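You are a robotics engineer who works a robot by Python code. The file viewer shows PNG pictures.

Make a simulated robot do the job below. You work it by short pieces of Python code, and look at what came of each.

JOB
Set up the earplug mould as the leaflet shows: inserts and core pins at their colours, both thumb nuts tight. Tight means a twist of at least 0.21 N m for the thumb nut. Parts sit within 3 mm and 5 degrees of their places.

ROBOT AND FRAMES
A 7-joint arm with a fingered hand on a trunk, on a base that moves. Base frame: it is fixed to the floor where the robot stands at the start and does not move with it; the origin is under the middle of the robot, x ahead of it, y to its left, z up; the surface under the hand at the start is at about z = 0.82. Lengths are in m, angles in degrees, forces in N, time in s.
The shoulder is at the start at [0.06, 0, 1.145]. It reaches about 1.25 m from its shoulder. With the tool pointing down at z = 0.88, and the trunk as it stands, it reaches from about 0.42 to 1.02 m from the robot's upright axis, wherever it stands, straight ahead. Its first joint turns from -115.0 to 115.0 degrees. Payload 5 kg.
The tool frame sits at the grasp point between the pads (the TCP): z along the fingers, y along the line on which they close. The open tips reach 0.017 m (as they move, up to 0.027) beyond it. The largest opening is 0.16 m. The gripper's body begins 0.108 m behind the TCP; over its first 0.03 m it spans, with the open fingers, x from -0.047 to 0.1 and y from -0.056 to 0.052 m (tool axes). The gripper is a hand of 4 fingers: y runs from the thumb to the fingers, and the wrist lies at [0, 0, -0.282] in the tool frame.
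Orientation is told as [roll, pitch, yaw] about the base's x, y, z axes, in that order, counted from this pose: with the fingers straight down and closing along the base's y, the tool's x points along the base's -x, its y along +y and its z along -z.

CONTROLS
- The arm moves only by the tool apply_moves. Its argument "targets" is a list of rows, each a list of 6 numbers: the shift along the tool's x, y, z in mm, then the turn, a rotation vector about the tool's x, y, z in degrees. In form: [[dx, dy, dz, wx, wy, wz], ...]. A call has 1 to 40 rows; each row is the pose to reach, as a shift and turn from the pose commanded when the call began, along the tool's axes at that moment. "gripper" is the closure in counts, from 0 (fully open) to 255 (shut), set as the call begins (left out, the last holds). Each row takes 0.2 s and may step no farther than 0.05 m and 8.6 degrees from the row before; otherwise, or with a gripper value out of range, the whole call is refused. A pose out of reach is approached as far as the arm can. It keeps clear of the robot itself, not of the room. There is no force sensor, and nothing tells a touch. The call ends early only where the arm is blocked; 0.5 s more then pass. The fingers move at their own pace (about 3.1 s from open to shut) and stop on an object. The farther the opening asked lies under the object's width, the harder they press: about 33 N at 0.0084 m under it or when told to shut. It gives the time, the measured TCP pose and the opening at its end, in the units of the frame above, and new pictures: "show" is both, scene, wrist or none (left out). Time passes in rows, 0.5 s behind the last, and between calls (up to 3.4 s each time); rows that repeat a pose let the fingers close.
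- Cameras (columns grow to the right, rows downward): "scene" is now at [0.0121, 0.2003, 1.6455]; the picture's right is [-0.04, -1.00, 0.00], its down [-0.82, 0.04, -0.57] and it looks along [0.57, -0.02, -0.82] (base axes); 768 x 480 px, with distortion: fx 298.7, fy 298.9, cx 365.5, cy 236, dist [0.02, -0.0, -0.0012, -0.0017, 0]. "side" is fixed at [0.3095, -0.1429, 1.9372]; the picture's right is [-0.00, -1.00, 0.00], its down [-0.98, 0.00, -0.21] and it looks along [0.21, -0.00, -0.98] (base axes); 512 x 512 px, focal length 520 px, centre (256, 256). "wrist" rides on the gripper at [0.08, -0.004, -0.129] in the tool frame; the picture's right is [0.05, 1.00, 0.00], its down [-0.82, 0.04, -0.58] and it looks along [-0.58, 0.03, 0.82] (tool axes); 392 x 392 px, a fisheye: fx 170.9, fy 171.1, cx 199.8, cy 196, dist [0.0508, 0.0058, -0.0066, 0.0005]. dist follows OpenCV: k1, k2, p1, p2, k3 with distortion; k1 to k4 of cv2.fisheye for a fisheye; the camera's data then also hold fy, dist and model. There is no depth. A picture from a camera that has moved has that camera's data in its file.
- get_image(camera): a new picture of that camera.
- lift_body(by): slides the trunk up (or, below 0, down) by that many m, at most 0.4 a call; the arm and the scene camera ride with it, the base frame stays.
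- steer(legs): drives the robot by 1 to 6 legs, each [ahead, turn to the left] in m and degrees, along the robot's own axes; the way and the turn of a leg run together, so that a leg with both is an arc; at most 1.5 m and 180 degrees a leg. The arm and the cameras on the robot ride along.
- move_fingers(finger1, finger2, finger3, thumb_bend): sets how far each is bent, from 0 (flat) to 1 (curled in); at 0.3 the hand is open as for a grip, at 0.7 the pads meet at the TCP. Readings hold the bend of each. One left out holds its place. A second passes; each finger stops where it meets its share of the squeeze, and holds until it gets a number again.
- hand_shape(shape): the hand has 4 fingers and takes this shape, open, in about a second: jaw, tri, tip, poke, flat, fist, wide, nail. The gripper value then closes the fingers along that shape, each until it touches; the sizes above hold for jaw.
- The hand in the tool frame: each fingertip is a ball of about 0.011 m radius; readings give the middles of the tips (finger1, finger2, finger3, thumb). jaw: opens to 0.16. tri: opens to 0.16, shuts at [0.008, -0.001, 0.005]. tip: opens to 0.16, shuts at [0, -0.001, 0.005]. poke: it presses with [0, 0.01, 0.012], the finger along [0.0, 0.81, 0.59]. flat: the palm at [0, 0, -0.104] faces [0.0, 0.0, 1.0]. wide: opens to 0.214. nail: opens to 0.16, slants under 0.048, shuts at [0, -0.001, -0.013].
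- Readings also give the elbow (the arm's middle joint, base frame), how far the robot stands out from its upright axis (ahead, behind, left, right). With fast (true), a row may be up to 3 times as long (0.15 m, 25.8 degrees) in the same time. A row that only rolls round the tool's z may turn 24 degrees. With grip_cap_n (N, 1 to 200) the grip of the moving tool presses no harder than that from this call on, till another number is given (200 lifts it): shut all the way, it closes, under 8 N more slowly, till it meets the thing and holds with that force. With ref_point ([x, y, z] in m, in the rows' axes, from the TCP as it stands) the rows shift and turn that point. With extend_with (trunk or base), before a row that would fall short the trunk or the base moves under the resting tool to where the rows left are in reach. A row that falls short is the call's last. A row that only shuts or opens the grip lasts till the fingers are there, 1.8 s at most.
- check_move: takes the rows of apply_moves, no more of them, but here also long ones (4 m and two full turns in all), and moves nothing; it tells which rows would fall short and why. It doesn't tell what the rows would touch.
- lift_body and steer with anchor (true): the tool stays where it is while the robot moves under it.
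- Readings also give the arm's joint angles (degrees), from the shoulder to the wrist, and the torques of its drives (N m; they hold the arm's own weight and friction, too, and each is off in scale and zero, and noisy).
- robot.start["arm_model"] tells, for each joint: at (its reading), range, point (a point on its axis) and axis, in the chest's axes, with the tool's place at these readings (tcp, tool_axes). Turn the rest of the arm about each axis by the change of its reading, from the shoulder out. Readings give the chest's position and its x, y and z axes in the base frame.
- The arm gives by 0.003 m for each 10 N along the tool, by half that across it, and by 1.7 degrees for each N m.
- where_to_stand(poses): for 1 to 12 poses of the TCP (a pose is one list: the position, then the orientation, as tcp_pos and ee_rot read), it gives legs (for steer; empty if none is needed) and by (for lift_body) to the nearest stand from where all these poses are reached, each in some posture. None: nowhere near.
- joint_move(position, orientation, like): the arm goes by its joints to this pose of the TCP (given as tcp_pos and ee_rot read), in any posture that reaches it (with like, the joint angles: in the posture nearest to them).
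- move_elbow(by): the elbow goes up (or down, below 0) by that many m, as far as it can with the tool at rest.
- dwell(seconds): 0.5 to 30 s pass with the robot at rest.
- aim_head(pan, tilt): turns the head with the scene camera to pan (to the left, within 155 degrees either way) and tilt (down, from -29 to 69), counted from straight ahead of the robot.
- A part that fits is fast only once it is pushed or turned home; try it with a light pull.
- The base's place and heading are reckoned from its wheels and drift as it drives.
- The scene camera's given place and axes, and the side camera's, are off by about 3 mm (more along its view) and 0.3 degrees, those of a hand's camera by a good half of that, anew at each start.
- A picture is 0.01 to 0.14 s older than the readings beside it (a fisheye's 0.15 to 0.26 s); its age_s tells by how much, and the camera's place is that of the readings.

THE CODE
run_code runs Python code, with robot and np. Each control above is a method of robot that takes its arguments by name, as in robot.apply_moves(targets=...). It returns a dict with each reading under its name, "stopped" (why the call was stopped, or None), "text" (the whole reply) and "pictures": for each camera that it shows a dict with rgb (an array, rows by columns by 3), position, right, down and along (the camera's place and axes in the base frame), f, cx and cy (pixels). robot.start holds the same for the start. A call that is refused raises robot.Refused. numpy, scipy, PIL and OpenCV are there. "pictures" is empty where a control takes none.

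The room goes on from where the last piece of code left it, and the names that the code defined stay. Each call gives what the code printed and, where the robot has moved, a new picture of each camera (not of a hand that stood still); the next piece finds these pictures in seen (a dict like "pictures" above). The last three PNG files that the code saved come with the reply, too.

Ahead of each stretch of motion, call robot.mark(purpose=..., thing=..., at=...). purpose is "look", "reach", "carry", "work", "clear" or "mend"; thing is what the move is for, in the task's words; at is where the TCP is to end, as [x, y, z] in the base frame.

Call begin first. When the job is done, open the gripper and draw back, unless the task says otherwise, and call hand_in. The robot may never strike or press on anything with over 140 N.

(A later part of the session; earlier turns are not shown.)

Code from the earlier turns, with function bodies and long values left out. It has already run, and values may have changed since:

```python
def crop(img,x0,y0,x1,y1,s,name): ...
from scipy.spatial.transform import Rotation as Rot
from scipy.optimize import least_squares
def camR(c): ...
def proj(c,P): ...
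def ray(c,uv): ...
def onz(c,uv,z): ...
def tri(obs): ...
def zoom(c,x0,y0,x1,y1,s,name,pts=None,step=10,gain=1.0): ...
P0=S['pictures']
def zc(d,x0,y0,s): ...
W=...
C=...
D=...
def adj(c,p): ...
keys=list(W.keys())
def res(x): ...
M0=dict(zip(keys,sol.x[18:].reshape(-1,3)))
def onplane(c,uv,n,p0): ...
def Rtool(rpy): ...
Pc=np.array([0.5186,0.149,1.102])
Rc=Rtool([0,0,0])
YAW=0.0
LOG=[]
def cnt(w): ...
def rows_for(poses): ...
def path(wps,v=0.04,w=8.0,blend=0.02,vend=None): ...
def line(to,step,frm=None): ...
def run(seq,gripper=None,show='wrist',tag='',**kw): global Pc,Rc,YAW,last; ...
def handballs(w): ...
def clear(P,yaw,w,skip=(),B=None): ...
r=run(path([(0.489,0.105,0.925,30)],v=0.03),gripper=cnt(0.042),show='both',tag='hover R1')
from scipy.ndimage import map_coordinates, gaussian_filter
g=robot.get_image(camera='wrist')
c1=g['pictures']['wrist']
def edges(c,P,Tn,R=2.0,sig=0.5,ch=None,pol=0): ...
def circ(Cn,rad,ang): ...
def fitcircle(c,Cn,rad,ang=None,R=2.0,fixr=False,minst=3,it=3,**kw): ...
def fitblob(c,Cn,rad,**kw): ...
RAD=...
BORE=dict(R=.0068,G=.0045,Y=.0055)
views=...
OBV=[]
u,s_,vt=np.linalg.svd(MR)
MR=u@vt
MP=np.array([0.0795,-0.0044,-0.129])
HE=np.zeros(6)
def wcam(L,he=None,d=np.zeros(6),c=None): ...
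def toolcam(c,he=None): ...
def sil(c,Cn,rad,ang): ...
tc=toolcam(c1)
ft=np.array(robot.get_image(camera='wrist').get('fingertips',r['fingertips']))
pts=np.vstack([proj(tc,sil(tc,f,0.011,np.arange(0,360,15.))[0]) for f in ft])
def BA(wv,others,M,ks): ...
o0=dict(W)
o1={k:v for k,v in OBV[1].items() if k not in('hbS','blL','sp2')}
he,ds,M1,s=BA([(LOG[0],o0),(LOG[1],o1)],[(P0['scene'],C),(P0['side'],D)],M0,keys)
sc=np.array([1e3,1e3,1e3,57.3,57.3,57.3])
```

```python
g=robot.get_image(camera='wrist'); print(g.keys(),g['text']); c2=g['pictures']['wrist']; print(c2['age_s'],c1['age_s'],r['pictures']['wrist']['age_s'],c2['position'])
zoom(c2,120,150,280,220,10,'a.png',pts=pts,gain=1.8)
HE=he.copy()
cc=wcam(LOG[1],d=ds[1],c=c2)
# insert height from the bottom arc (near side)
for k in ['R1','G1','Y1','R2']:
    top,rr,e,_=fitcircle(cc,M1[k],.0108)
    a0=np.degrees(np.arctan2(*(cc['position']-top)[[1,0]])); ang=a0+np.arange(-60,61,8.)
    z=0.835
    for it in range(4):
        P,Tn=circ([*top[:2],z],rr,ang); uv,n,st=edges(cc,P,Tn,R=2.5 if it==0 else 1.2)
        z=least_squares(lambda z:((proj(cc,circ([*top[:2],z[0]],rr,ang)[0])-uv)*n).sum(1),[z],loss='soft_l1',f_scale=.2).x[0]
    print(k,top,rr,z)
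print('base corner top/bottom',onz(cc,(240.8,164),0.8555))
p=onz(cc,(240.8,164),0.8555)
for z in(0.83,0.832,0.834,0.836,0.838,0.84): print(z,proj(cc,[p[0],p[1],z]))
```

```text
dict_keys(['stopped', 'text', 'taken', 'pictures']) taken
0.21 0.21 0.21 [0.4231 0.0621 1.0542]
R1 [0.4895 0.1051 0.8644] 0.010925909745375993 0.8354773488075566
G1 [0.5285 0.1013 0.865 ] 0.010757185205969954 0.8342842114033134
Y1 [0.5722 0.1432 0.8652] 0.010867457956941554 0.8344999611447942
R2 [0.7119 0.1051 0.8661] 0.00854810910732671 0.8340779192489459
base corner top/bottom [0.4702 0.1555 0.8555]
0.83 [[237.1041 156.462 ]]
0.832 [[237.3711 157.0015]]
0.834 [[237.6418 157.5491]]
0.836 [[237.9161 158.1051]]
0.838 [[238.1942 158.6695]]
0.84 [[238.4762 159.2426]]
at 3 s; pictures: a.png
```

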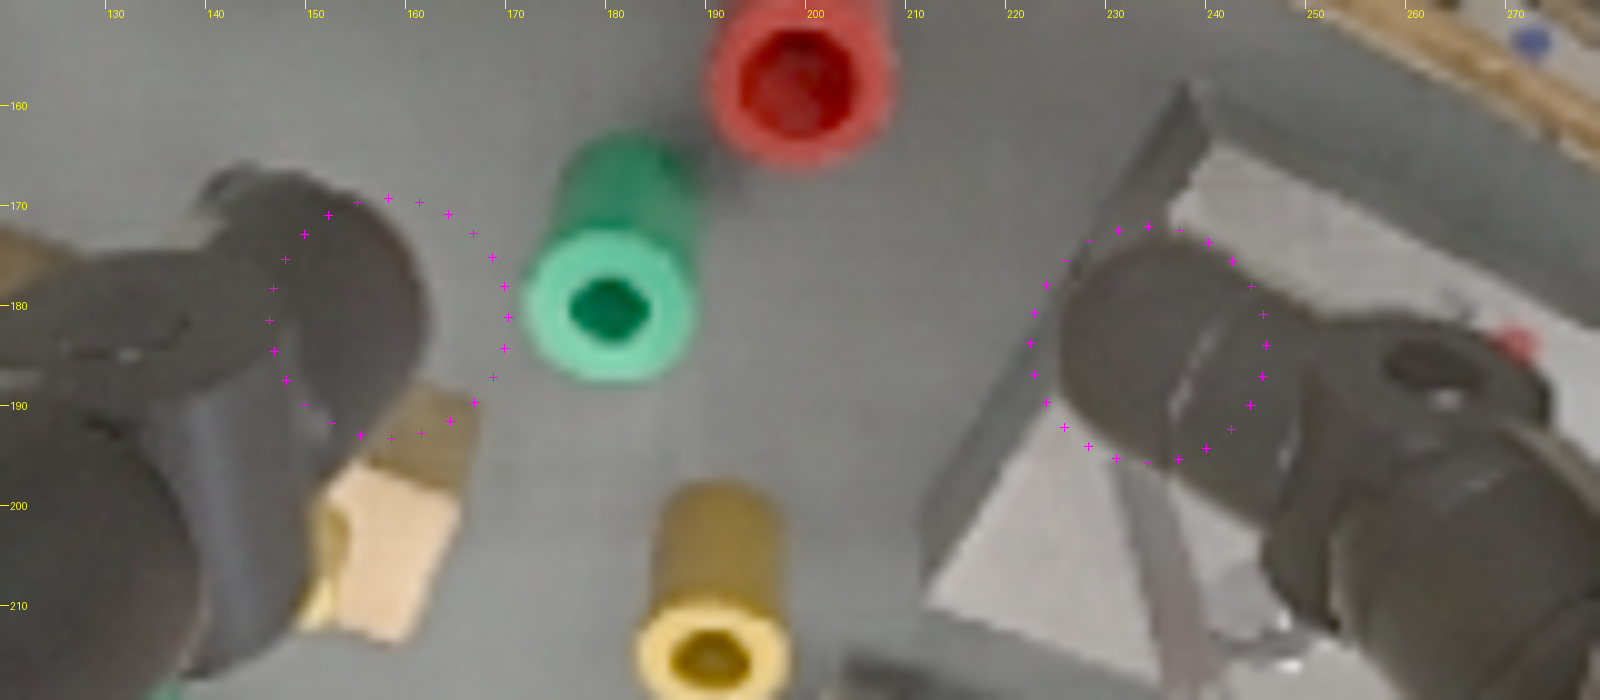

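```python
def path(wps,v=0.04,w=8.0,blend=0.02,frm=None,ease=(0.03,0.15,0.35,0.65)):
    pts=[np.r_[Pc,YAW] if frm is None else np.array(frm,float)]+[np.array(p,float) for p in wps]
    k=v/w
    def dist(a,b): d=(b-a); return max(np.linalg.norm(d[:3]),abs(d[3])*k)
    dense=[pts[0]]
    for i in range(1,len(pts)-1):
        a,b,c=pts[i-1],pts[i],pts[i+1]
        la,lb=np.linalg.norm((b-a)[:3]),np.linalg.norm((c-b)[:3])
        p=b+(a-b)*min(0.5,blend/max(la,1e-6)); q=b+(c-b)*min(0.5,blend/max(lb,1e-6))
        for t in np.linspace(0,1,12): dense.append((1-t)**2*p+2*t*(1-t)*b+t*t*q)
    dense.append(pts[-1]); dense=np.array(dense)
    s=np.r_[0,np.cumsum([dist(a,b) for a,b in zip(dense[:-1],dense[1:])])]; L=s[-1]
    if L<1e-6: return [pts[-1]]
    n=1; acc=(0.3,0.65)
    while True:
        st=np.array([min(acc[i] if i<len(acc) else 1,ease[n-1-i] if n-1-i<len(ease) else 1) for i in range(n)])
        if st.sum()*v>=L: break
        n+=1
    ss=np.cumsum(st)/st.sum()*L
    return [np.array([np.interp(x,s,dense[:,j]) for j in range(len(pts[0]))]) for x in ss]
r=run(path([(0.4895,0.1051,0.8645,30)],v=0.025),tag='at R1')
print(r['fingertips'])
c=wcam(LOG[-1]); tc=toolcam(c)
a,rr,e,pp=fitcircle(c,[0.4895,0.1051,0.865],.0068,R=3); print(a,rr,e)
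pts=np.vstack([proj(tc,sil(tc,f,q,np.arange(0,360,15.))[0]) for f,q in zip(np.array(r['fingertips'])[[1,3]],(.011,.013))]+[pp])
zoom(c,120,140,280,230,10,'a.png',pts=pts,gain=1.8)
```

```text
2 at R1 rows 7 t 5.0 cmd [0.4895 0.1051 0.8645] 30.0 err mm [ 0.  -0.6  0.4] [-0.1, 0.3, 29.8] w 0.0427 
[[0.0304, 0.1243, -0.0148], [0.0007, 0.0304, 0.0062], [-0.0307, 0.1255, -0.0159], [0.0007, -0.0337, 0.0045]]
[0.4893 0.105  0.865 ] 0.006971718967187041 0.07554943656297208
at 5 s; pictures: scene, wrist, side, a.png
```

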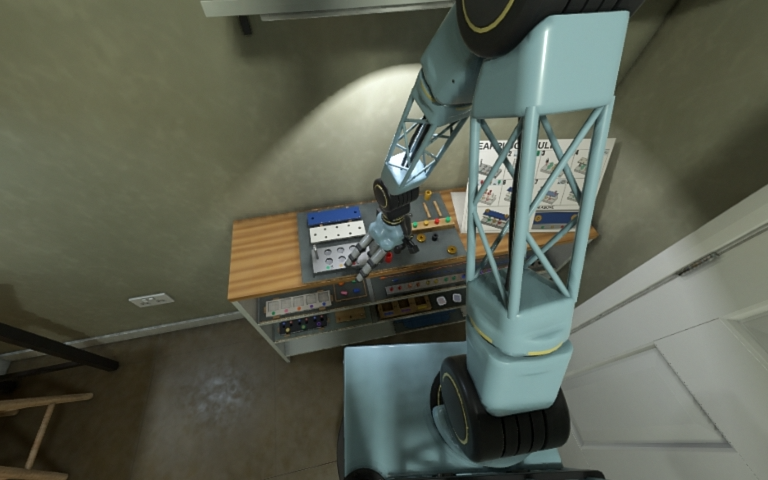

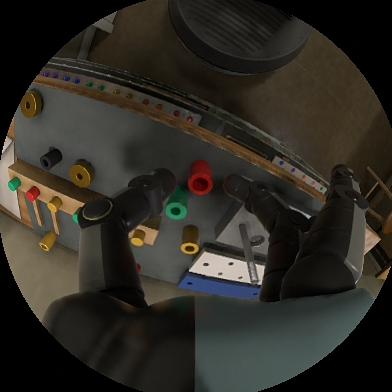

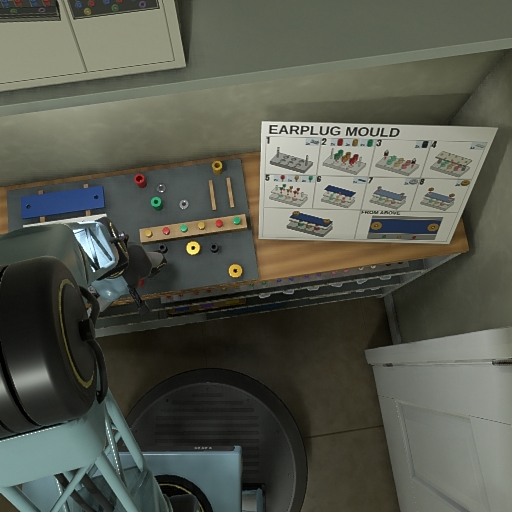

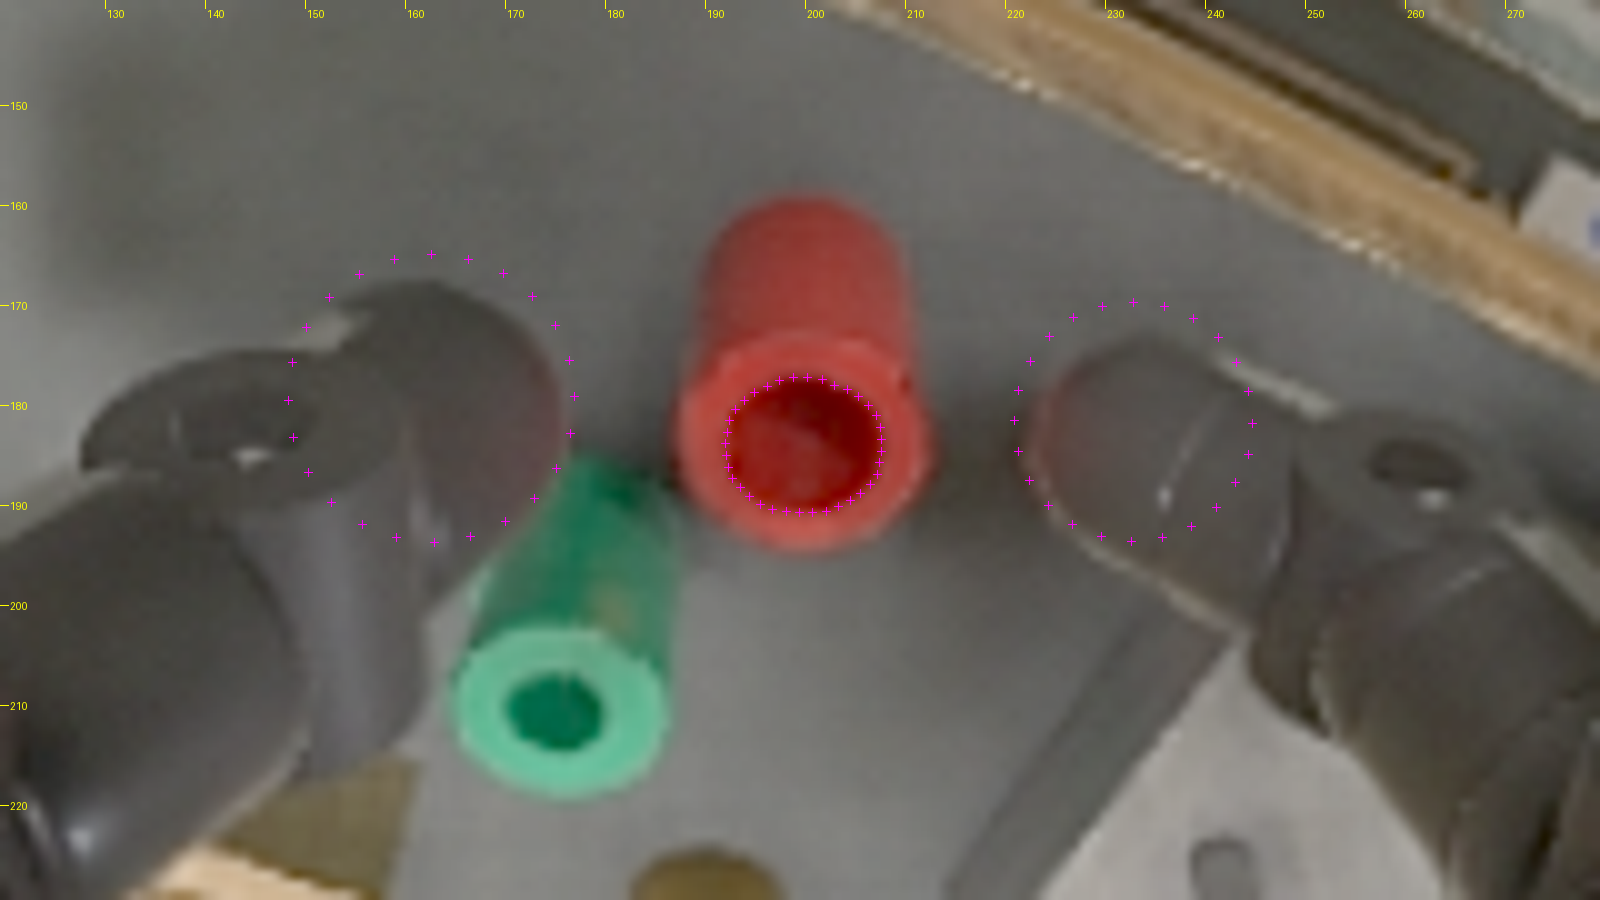

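```python
def fitball(tc,f,rad,ang,R=3):
    x=np.r_[f[0],f[1],rad]*1e3; z=f[2]
    for it in range(3):
        P,Tn=sil(tc,np.array([x[0]/1e3,x[1]/1e3,z]),x[2]/1e3,ang); uv,n,st=edges(tc,P,Tn,R=R if it==0 else 1.2)
        s=least_squares(lambda y:((proj(tc,sil(tc,np.array([y[0]/1e3,y[1]/1e3,z]),y[2]/1e3,ang)[0])-uv)*n).sum(1),x,loss='soft_l1',f_scale=.2); x=s.x
    return x,np.median(abs(s.fun)),uv
tc=toolcam(c,he=np.zeros(6))
a1=fitball(tc,[-0.001,0.0304,0.0062],.0105,np.arange(130,291,8.))
a2=fitball(tc,[-0.001,-0.0337,0.0045],.0125,np.arange(-100,41,8.))
print(a1[:2],a2[:2])
t0=toolcam(P0['wrist'],he=np.zeros(6)); t0['rgb']=seen_tip['rgb'] if 'seen_tip' in globals() else P0['wrist']['rgb']
print(fitball(t0,[0,0.0902,0.0065],.0105,np.arange(170,291,8.))[:2],fitball(t0,[0,-0.0918,0.0038],.0125,np.arange(-100,21,8.))[:2])
zoom(c,140,150,260,220,13,'a.png',pts=np.vstack([a1[2],a2[2]]),gain=1.8)
print(fitcircle(tc,[0.001,0,0],.0068,R=3)[:3])
```

```text
(array([-1.3953, 31.5544, 10.8125]), np.float64(0.23253598800853836)) (array([ -2.1378, -36.4837,  14.3799]), np.float64(0.13494238045803272))
(array([-0.8388, 92.5012, 10.5199]), np.float64(0.058558005015172845)) (array([  0.3256, -94.5953,  12.3904]), np.float64(0.1079538146407765))
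(array([ 0.0012, -0.0005,  0.    ]), np.float64(0.007022206422449452), 0.07920579925933958)
at 5 s; pictures: a.png
```

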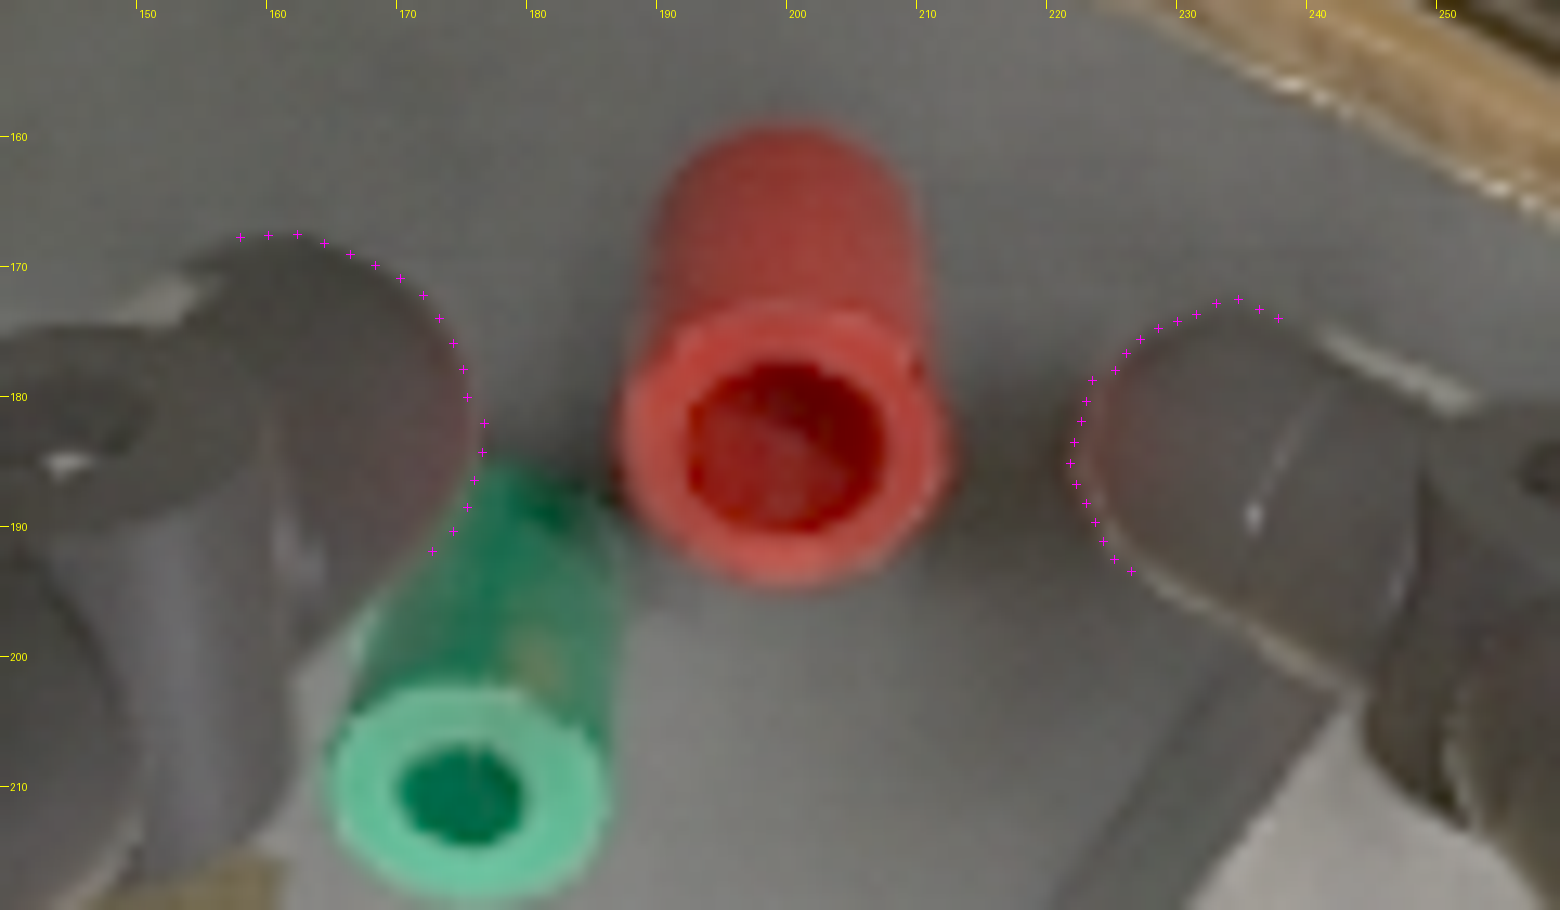

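```python
HE=np.zeros(6); HE[0]=0.0005
p=Pc+Rc@np.array([0.0018,0,0])
r=run([np.r_[p,30],np.r_[p,30]],gripper=255,grip_cap_n=12,tag='grip R1')
print(r['fingertips'])
c=wcam(LOG[-1]); zoom(c,140,140,260,220,10,'a.png',gain=1.8)
if 0.016<r['grip_width']<0.026:
    robot.mark(purpose="carry",thing="red insert",at=[0.5245,0.214,0.875])
    r=run(path([(p[0],p[1],0.975,33),(0.5245,0.214,0.975,47.3),(0.5245,0.214,0.912,47.3)],v=0.035,blend=0.03),tag='hover bL')
    print(r['fingertips'])
    c=wcam(LOG[-1]); zoom(c,110,100,310,250,8,'b.png',gain=1.3,pts=proj(c,[M1[k] for k in keys]))
```

```text
3 grip R1 rows 2 t 5.9 cmd [0.4879 0.1042 0.8645] 30.0 err mm [ 0.1 -1.  -0.4] [-0.2, 0.2, 29.8] w 0.026 
[[0.0304, 0.1243, -0.0148], [0.0002, 0.0233, 0.0056], [-0.0307, 0.1255, -0.0159], [-0.0006, -0.0256, 0.0034]]
at 6 s; pictures: scene, wrist, side, a.png
```

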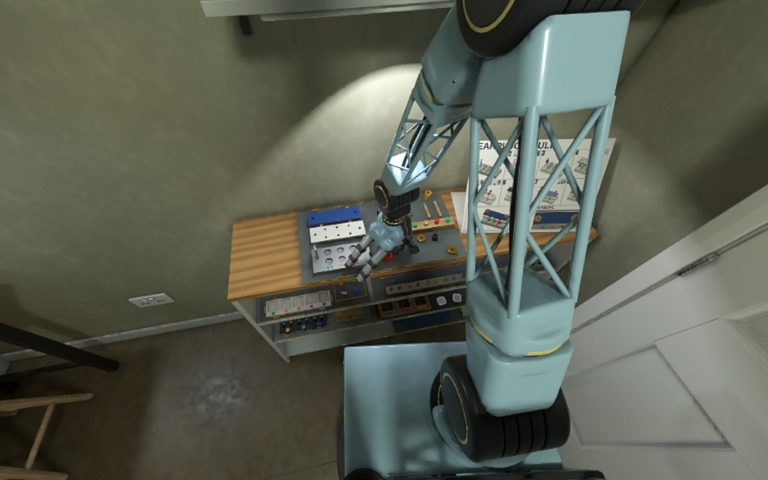

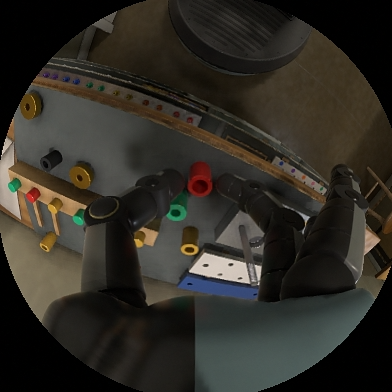

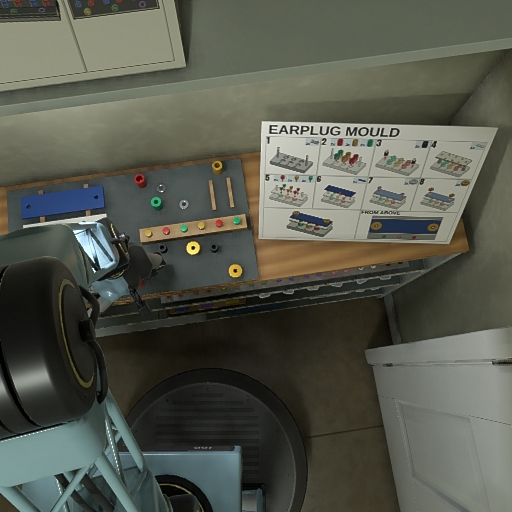

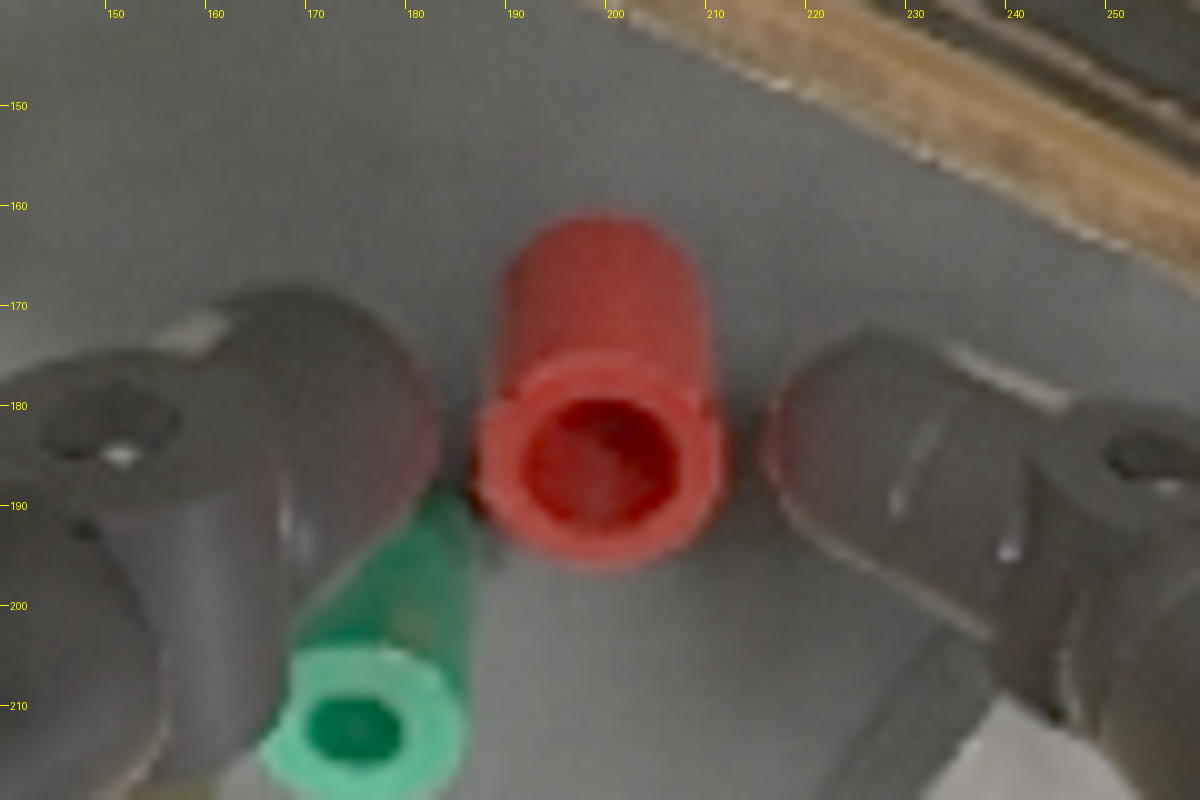

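```python
p=Pc.copy()
robot.mark(purpose="carry",thing="red insert",at=[0.5245,0.214,0.875])
r=run([np.r_[p,30]]*2+path([(p[0],p[1],0.975,33),(0.5245,0.214,0.975,47.3),(0.5245,0.214,0.912,47.3)],v=0.035,blend=0.03),gripper=255,tag='hover bL')
print(r['fingertips'])
c=wcam(LOG[-1]); zoom(c,110,100,310,250,8,'b.png',gain=1.3,pts=proj(c,[M1[k] for k in keys]))
```

```text
4 hover bL rows 14 t 9.1 cmd [0.5245 0.214  0.912 ] 47.3 err mm [ 1.2  0.2 -0.5] [0.1, 0.1, 47.3] w 0.017 
[[0.0305, 0.0981, 0.0041], [0.0001, 0.0174, 0.0062], [-0.0291, 0.0978, 0.0045], [-0.0001, -0.0211, 0.003]]
at 9 s; pictures: scene, wrist, side, b.png
```

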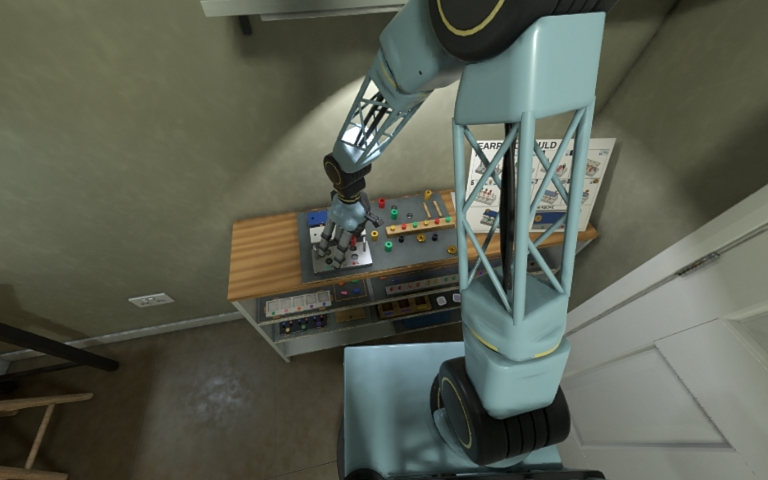

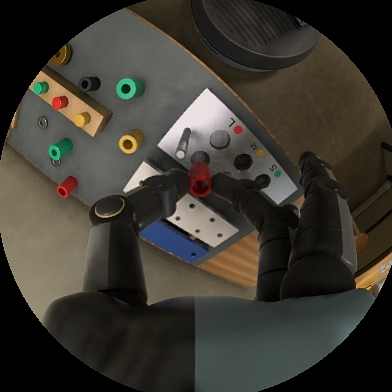

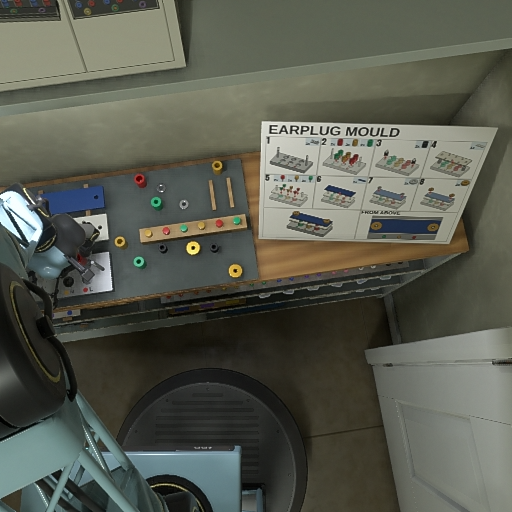

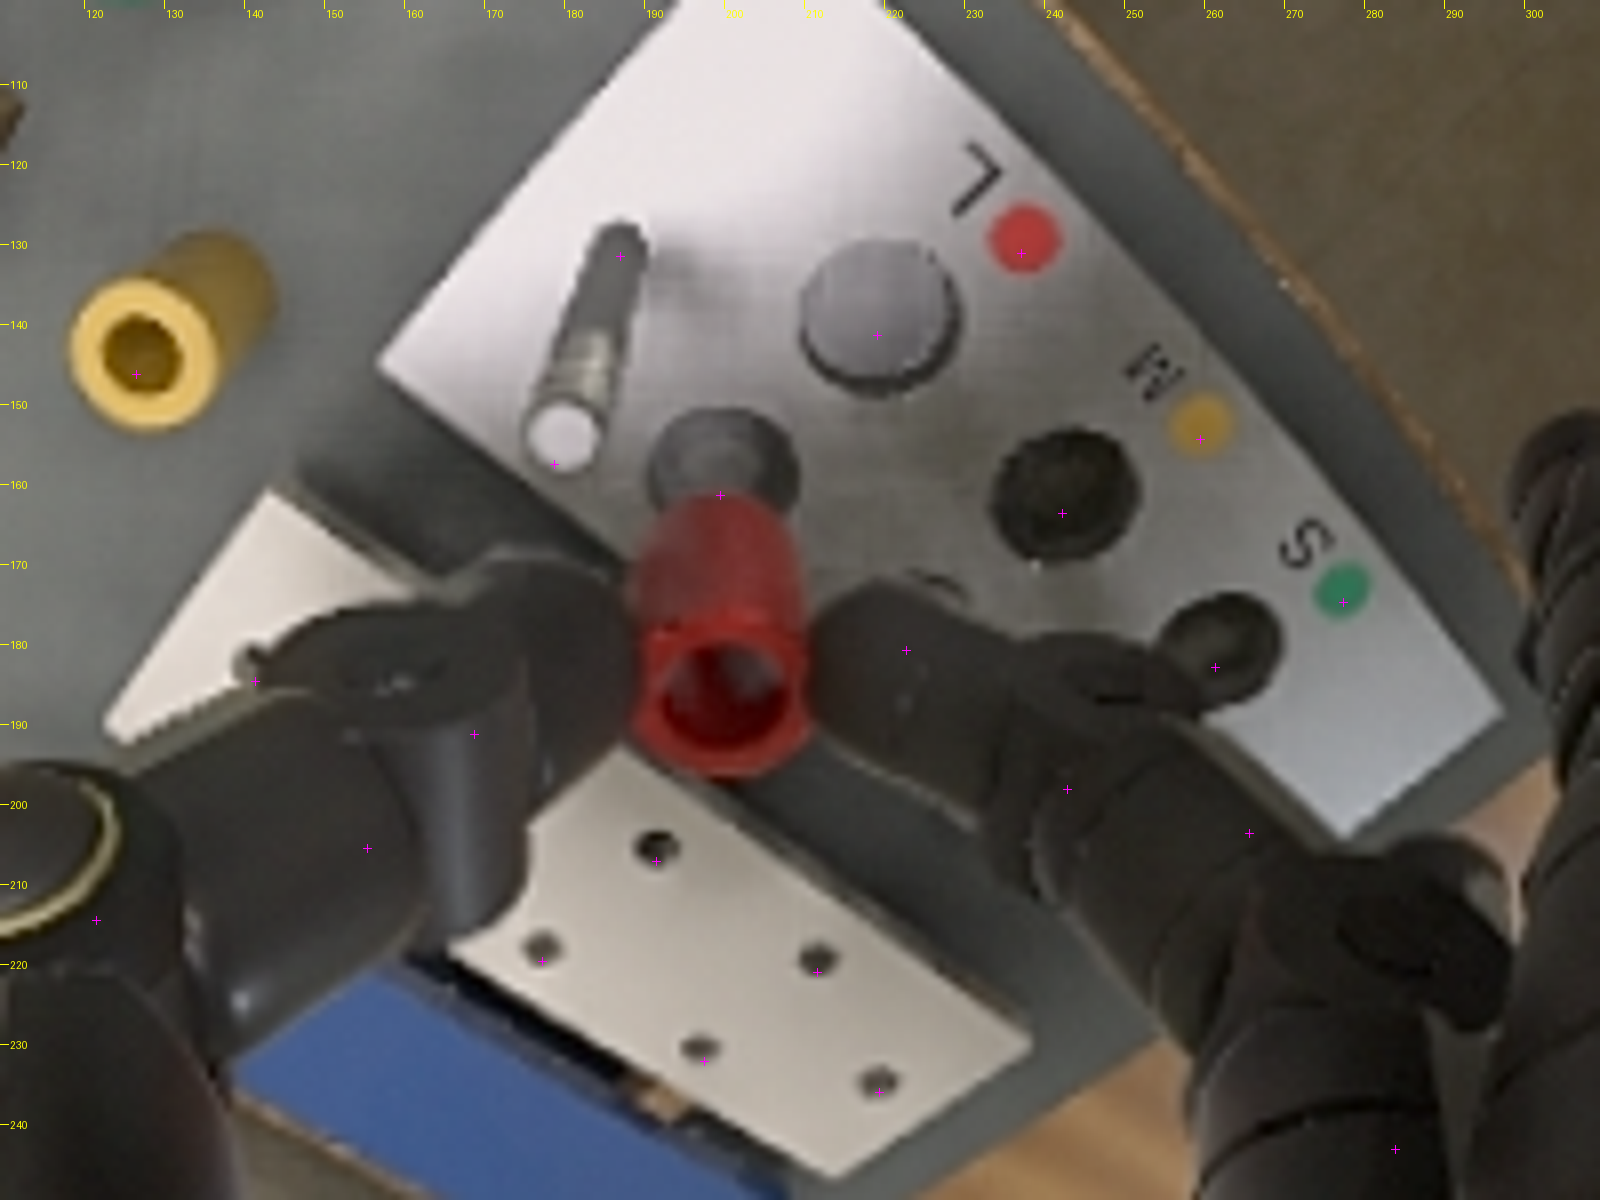

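```python
FEAT={0:dict(o0),1:dict(o1)}
RAD.update({k:.0032 for k in keys if k[:2] in('hf','hb')}); RAD.update(dR=.0047,dY=.0047,dG=.0047,sRt=.003,sLt=.003,hR=.0041,hL=.0041,blR=.004,blL=.004)
RAD.update({k:.0113 for k in['fL','fM','fS','bL','bM','bS']}); RAD.update({k:dict(R=.007,G=.0048,Y=.0058)[k[0]] for k in ['R1','G1','Y1','G2','R2','Y2']})
MM=dict(M1)
def shiftcam(c,k,uv):
    # turn camera so that feature k projects to uv
    a=ray(c,proj(c,MM[k]))[0]; b=ray(c,uv)[0]; return adj(c,np.r_[0,0,0,np.cross(b,a)])
def measure(i,ks,c=None,R=2.0,arcs={},verbose=True):
    c=wcam(LOG[i]) if c is None else c; o={}; allp=[]
    for k in ks:
        uv,rr,e,pts=fitblob(c,MM[k],RAD[k],R=min(R,max(1.3,0.6*RAD[k]/np.linalg.norm(MM[k]-c['position'])*171)),ang=arcs.get(k))
        good=e<0.2 and abs(rr-RAD[k])<0.0008
        if good: o[k]=uv
        allp+=list(pts)
        if verbose: print(i,k,(uv-proj(c,MM[k])[0]).round(2),round(rr*2000,1),round(e,2),'' if good else 'REJ')
    FEAT[i]=o; return np.array(allp)
c4=shiftcam(wcam(LOG[4]),'dY',(259.5,152.5))
MM['sRt']=tri([(c4,(179.9,154.1)),(adj(P0['scene'],ds[2]),C['sRt']),(adj(P0['side'],ds[3]),D['sRt'])])[0]; print(MM['sRt'])
p4=measure(4,['G1','Y1','G2','R2','sp1','nB','dR','dY','dG','fL','fM','hfM','hfS','hbM','hbS','hL','blL','sRt'],c=c4)
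c2_=shiftcam(wcam(LOG[2]),'R1',(199.7,184.0))
p2=measure(2,['R1','G1','Y1','Y2','nA','nB','hR','hfL','hfM','hbL','hbM','blR'],c=c2_)
zoom(c4,40,70,310,270,6,'a.png',pts=p4); zoom(c2_,10,80,300,300,5.5,'b.png',pts=p2)
```

```text
[0.5144 0.1783 0.9273]
4 G1 [ 1.45 -0.57] 10.0 0.04 
4 Y1 [ 0.9 -0.8] 11.9 0.07 
4 G2 [ 0.49 -0.85] 9.5 0.06 
4 R2 [ 0.2 -0.8] 13.5 0.06 
4 sp1 [ 1.95 -0.45] 9.0 0.05 
4 nB [0.8  0.76] 7.8 0.27 REJ
4 dR [0.58 0.11] 9.7 0.06 
4 dY [0.22 0.2 ] 9.2 0.07 
4 dG [-0.07  0.41] 9.9 0.06 
4 fL [ 0.45 -0.14] 23.3 0.11 
4 fM [ 0.45 -0.01] 22.8 0.11 
4 hfM [0.03 0.13] 7.8 0.04 
4 hfS [-0.03  0.35] 7.3 0.07 
4 hbM [-0.08  0.15] 7.4 0.15 
4 hbS [-0.76  0.2 ] 7.1 0.07 
4 hL [-0.31  0.6 ] 8.4 0.1 
4 blL [-0.76  0.26] 8.6 0.06 
4 sRt [ 0.88 -1.1 ] 5.8 0.06 
2 R1 [0.15 0.25] 14.2 0.08 
2 G1 [-0.3   0.17] 10.1 0.07 
2 Y1 [0.09 0.99] 12.0 0.09 
2 Y2 [-0.42  0.43] 11.4 0.04 
2 nA [ 0.59 -0.22] 7.6 0.07 
2 nB [-0.15  0.14] 7.8 0.06 
2 hR [0.17 1.29] 8.9 0.09 
2 hfL [ 0.5  -0.21] 0.1 0.04 REJ
2 hfM [ 0.7  -0.11] 5.7 0.21 REJ
2 hbL [0.34 0.32] 0.4 0.03 REJ
2 hbM [0.25 0.36] 0.2 0.02 REJ
2 blR [-0.09  0.15] 0.3 0.04 REJ
at 9 s; pictures: a.png, b.png
```

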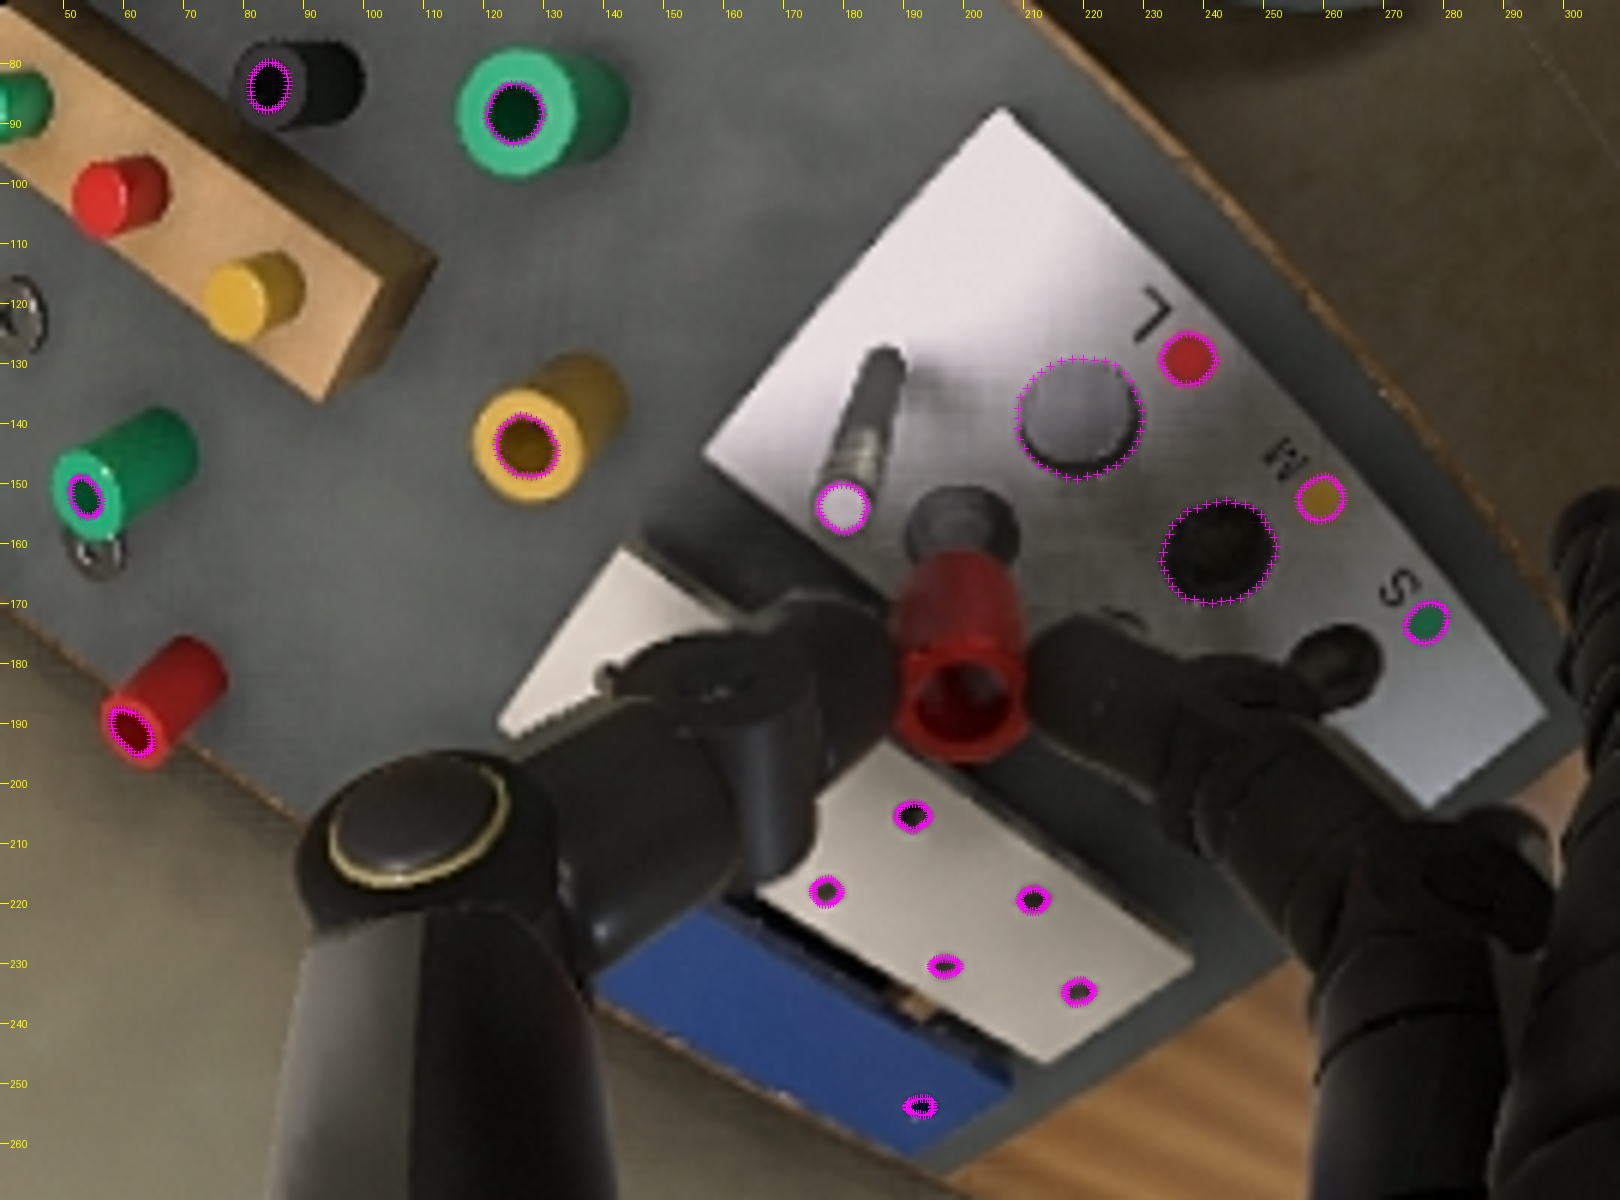

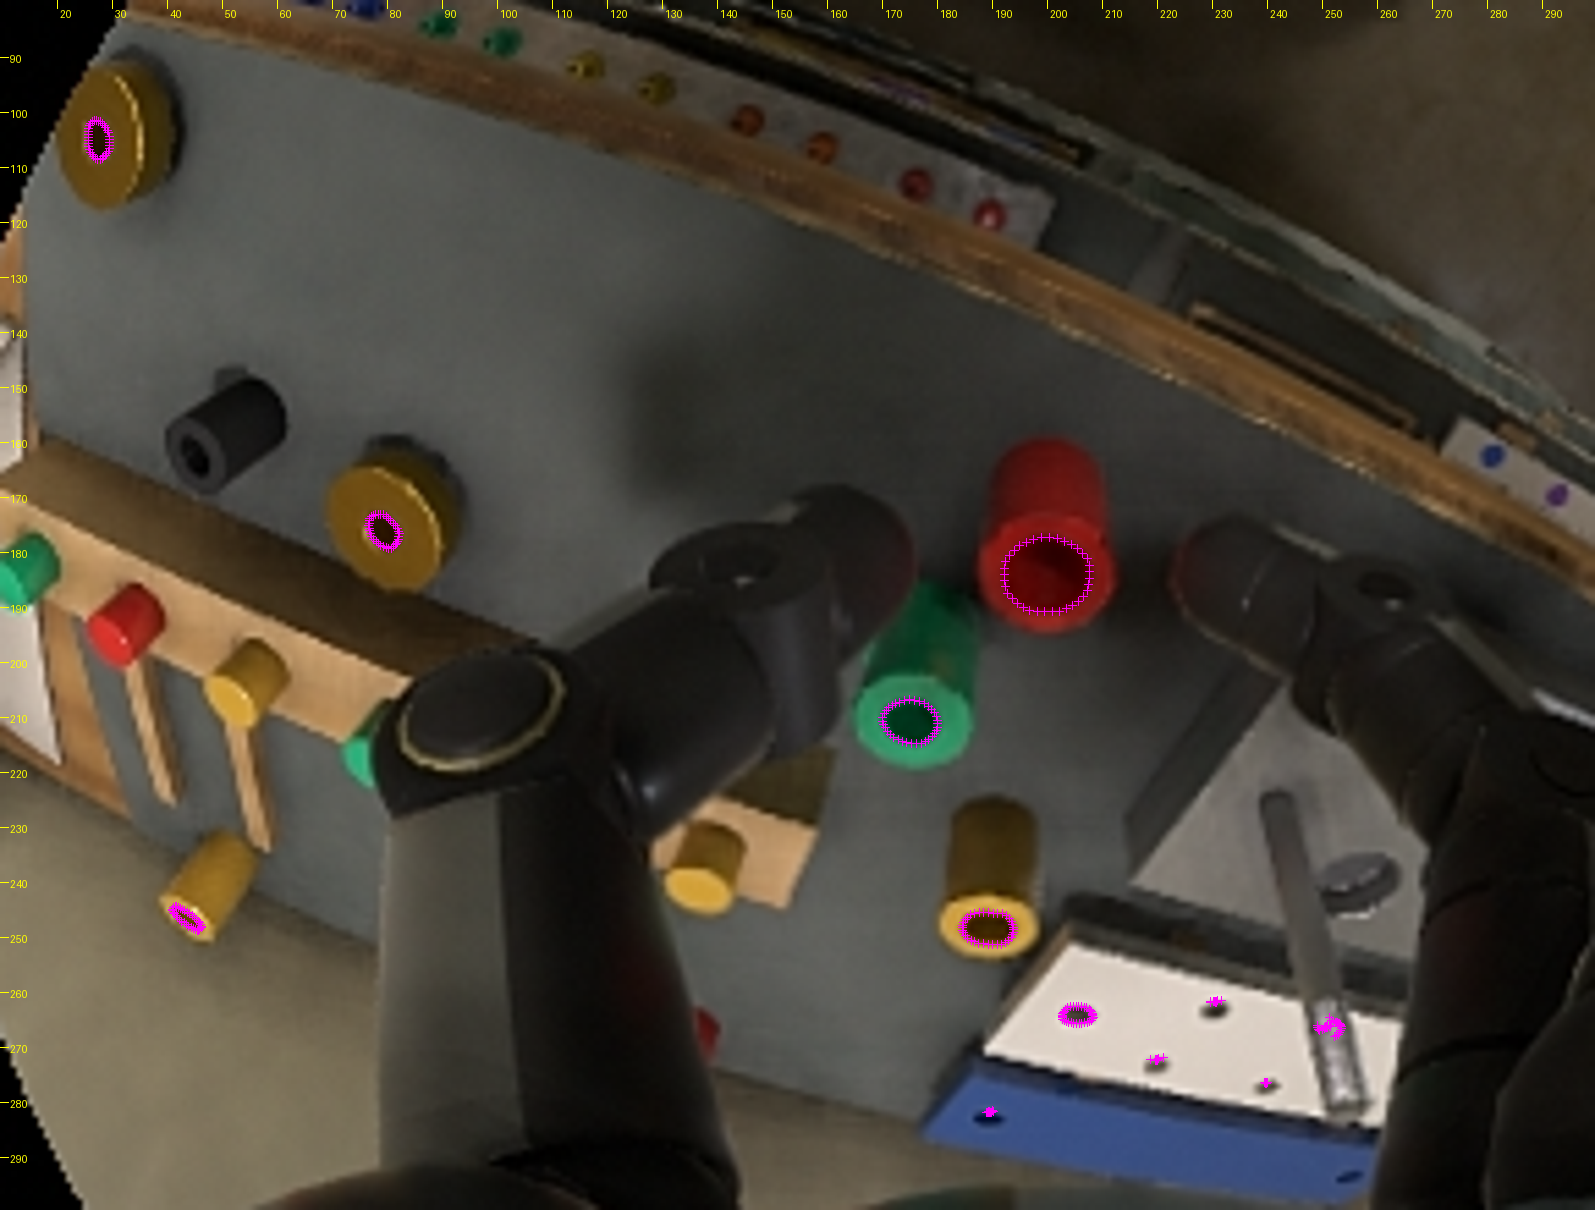

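```python
GRID=dict(fL=(-1,-1),fM=(-1,0),fS=(-1,1),bL=(1,-1),bM=(1,0),bS=(1,1))
def basepts(b):
    # b: x,y,z,ang,a,pitch,dotx,doty,stud,studh
    ca,sa=np.cos(b[3]),np.sin(b[3]); f=lambda u,v,h=0: np.array([b[0]+ca*u-sa*v,b[1]+sa*u+ca*v,b[2]+h])
    o={k:f(i*b[4],j*b[5]) for k,(i,j) in GRID.items()}
    o.update(dR=f(b[6],-b[5]+b[7]),dY=f(b[6],b[7]),dG=f(b[6],b[5]+b[7]),sRt=f(0,-b[8],b[9]),sLt=f(0,b[8],b[9]))
    return o
def platepts(q,b):
    ca,sa=np.cos(q[3]),np.sin(q[3]); f=lambda u,v: np.array([q[0]+ca*u-sa*v,q[1]+sa*u+ca*v,q[2]])
    o={'h'+k:f(i*b[4],j*b[5]) for k,(i,j) in GRID.items()}; o.update(hR=f(0,-b[8]),hL=f(0,b[8])); return o
def barpts(q,b):
    ca,sa=np.cos(q[3]),np.sin(q[3]); f=lambda u,v: np.array([q[0]+ca*u-sa*v,q[1]+sa*u+ca*v,q[2]])
    return dict(blR=f(0,-b[8]),blL=f(0,b[8]))
BP=np.array([0.504,0.251,0.8555,np.radians(7.9),0.0165,0.04,-0.0385,0.006,0.0735,0.072]); WP=np.array([0.595,0.263,0.854,np.radians(8)]); LP=np.array([0.662,0.275,0.855,np.radians(9)])
INS=['R1','G1','Y1','G2','R2','Y2']
FREE=[k for k in keys if k not in basepts(BP) and k not in platepts(WP,BP) and k not in('blR','blL','sRb','sLb')]
DS={}
def BA2(idx,verbose=True):
    global HE,BP,WP,LP,MM,OTH
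    nw=len(idx); others=[(P0['scene'],C),(P0['side'],D)]
    def un(x):
        X=dict(zip(FREE,x[24+6*(nw+2):].reshape(-1,3))); X.update(basepts(x[6:16])); X.update(platepts(x[16:20],x[6:16])); X.update(barpts(x[20:24],x[6:16])); return X
    def res(x):
        he=x[:6]; X=un(x); rr=list(he[:3]/0.002)+list(he[3:]/np.radians(0.3))
        for j,i in enumerate(idx):
            d=x[24+6*j:30+6*j]; o=FEAT[i]; c=wcam(LOG[i],he,d); kk=[k for k in o if k in X]
            sg=np.array([0.4 if (k[0] in 'pw' or (i==0 and k[0]=='s')) else 0.13 for k in kk])[:,None]
            rr+=list(((proj(c,[X[k] for k in kk])-np.array([o[k] for k in kk]))/sg).ravel())+list(d[:3]/0.0005)+list(d[3:]/np.radians(0.15))
        for j,(c,o) in enumerate(others):
            p=x[24+6*(nw+j):30+6*(nw+j)]; kk=[k for k in o if k in X]
            rr+=list(((proj(adj(c,p),[X[k] for k in kk])-np.array([o[k] for k in kk]))/0.3).ravel())+list(p[:3]/0.004)+list(p[3:]/np.radians(0.3))
        for grp in(INS,['py1','pr1','pg1','py2','pr2','pg2'],['nA','nB'],['sp1','sp2'],['w1','w2']):
            z=np.array([X[k][2] for k in grp]); rr+=list((z-z.mean())/0.0001)
        return np.array(rr)
    x0=np.r_[HE,BP,WP,LP,np.concatenate([DS.get(i,np.zeros(6)) for i in idx]),np.zeros(12),np.array([MM[k] for k in FREE]).ravel()]
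    s=least_squares(res,x0,loss='soft_l1',x_scale=1e-3,max_nfev=25); x=s.x
    HE,BP,WP,LP=x[:6],x[6:16],x[16:20],x[20:24]; MM.update(un(x))
    for j,i in enumerate(idx): DS[i]=x[24+6*j:30+6*j]
    OTH=x[24+6*nw:36+6*nw].reshape(2,6)
    if verbose:
        cov=np.linalg.pinv(s.jac.T@s.jac); sd=np.sqrt(np.diag(cov))
        print('HE',HE*sc,sd[:6]*sc,'rms',np.std(s.fun)); print('BP',BP,np.degrees(BP[3]),sd[6:16]*1e3); print('WP',WP,np.degrees(WP[3]),'LP',LP,np.degrees(LP[3]))
        for i in idx: print(i,DS[i]*sc)
BA2([0,1,2,4])
for k in FREE: print(k,MM[k])
for i in (0,1,2,4):
    c=wcam(LOG[i],d=DS[i]); print(i,{k:tuple((FEAT[i][k]-proj(c,MM[k])[0]).round(1).tolist()) for k in FEAT[i] if np.abs(FEAT[i][k]-proj(c,MM[k])[0]).max()>0.25})
```

```text
HE [-0.9935  0.2948  1.0925  0.0228  0.1055 -0.2103] [1.0452 1.0583 2.1756 0.1126 0.1299 0.2026] rms 0.4617658733108265
BP [ 0.5028  0.2514  0.8538  0.1465  0.0165  0.04   -0.0389  0.0061  0.0738  0.0728] 8.392452803448116 [1.1082 1.1438 2.4555 3.8118 0.0828 0.1291 0.1739 0.1438 0.2374 0.5998]
WP [0.5949 0.2636 0.8517 0.1421] 8.1429779467571 LP [0.663  0.2761 0.8519 0.1434] 8.215723131230003
0 [ 0.0777 -0.0994 -0.1853  0.0214 -0.2239  0.0835]
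1 [ 0.0031  0.4442 -0.3224 -0.0649  0.0064  0.0035]
2 [-0.2193 -0.0811 -0.0251 -0.1128  0.0366 -0.0924]
4 [ 0.1759 -0.0939  1.1902  0.0226  0.1047  0.0455]
R1 [0.4889 0.1048 0.8631]
G1 [0.5282 0.1011 0.8631]
Y1 [0.5718 0.1432 0.8632]
G2 [0.6598 0.0698 0.8631]
R2 [0.7126 0.1081 0.8631]
Y2 [ 0.7431 -0.0611  0.8631]
nA [ 0.5117 -0.1019  0.8447]
nB [ 0.5619 -0.0106  0.8447]
sp1 [0.561  0.0549 0.853 ]
sp2 [ 0.5617 -0.0562  0.853 ]
w1 [0.7011 0.0644 0.8351]
w2 [0.6629 0.0129 0.8351]
py1 [0.5884 0.0826 0.8689]
pr1 [0.5936 0.0449 0.8689]
pg1 [0.5993 0.0074 0.8689]
py2 [ 0.6048 -0.0301  0.8689]
pr2 [ 0.6101 -0.0676  0.8689]
pg2 [ 0.6155 -0.105   0.8689]
0 {'sp1': (-0.3, 0.0), 'sp2': (-0.3, -0.0), 'py1': (-0.2, -0.3), 'pg2': (0.1, -0.3), 'sRb': (0.1, -0.7), 'sRt': (0.0, 0.3), 'sLb': (-0.0, -0.6)}
1 {}
2 {}
4 {}
at 9 s; pictures: none, as the robot has not moved
```

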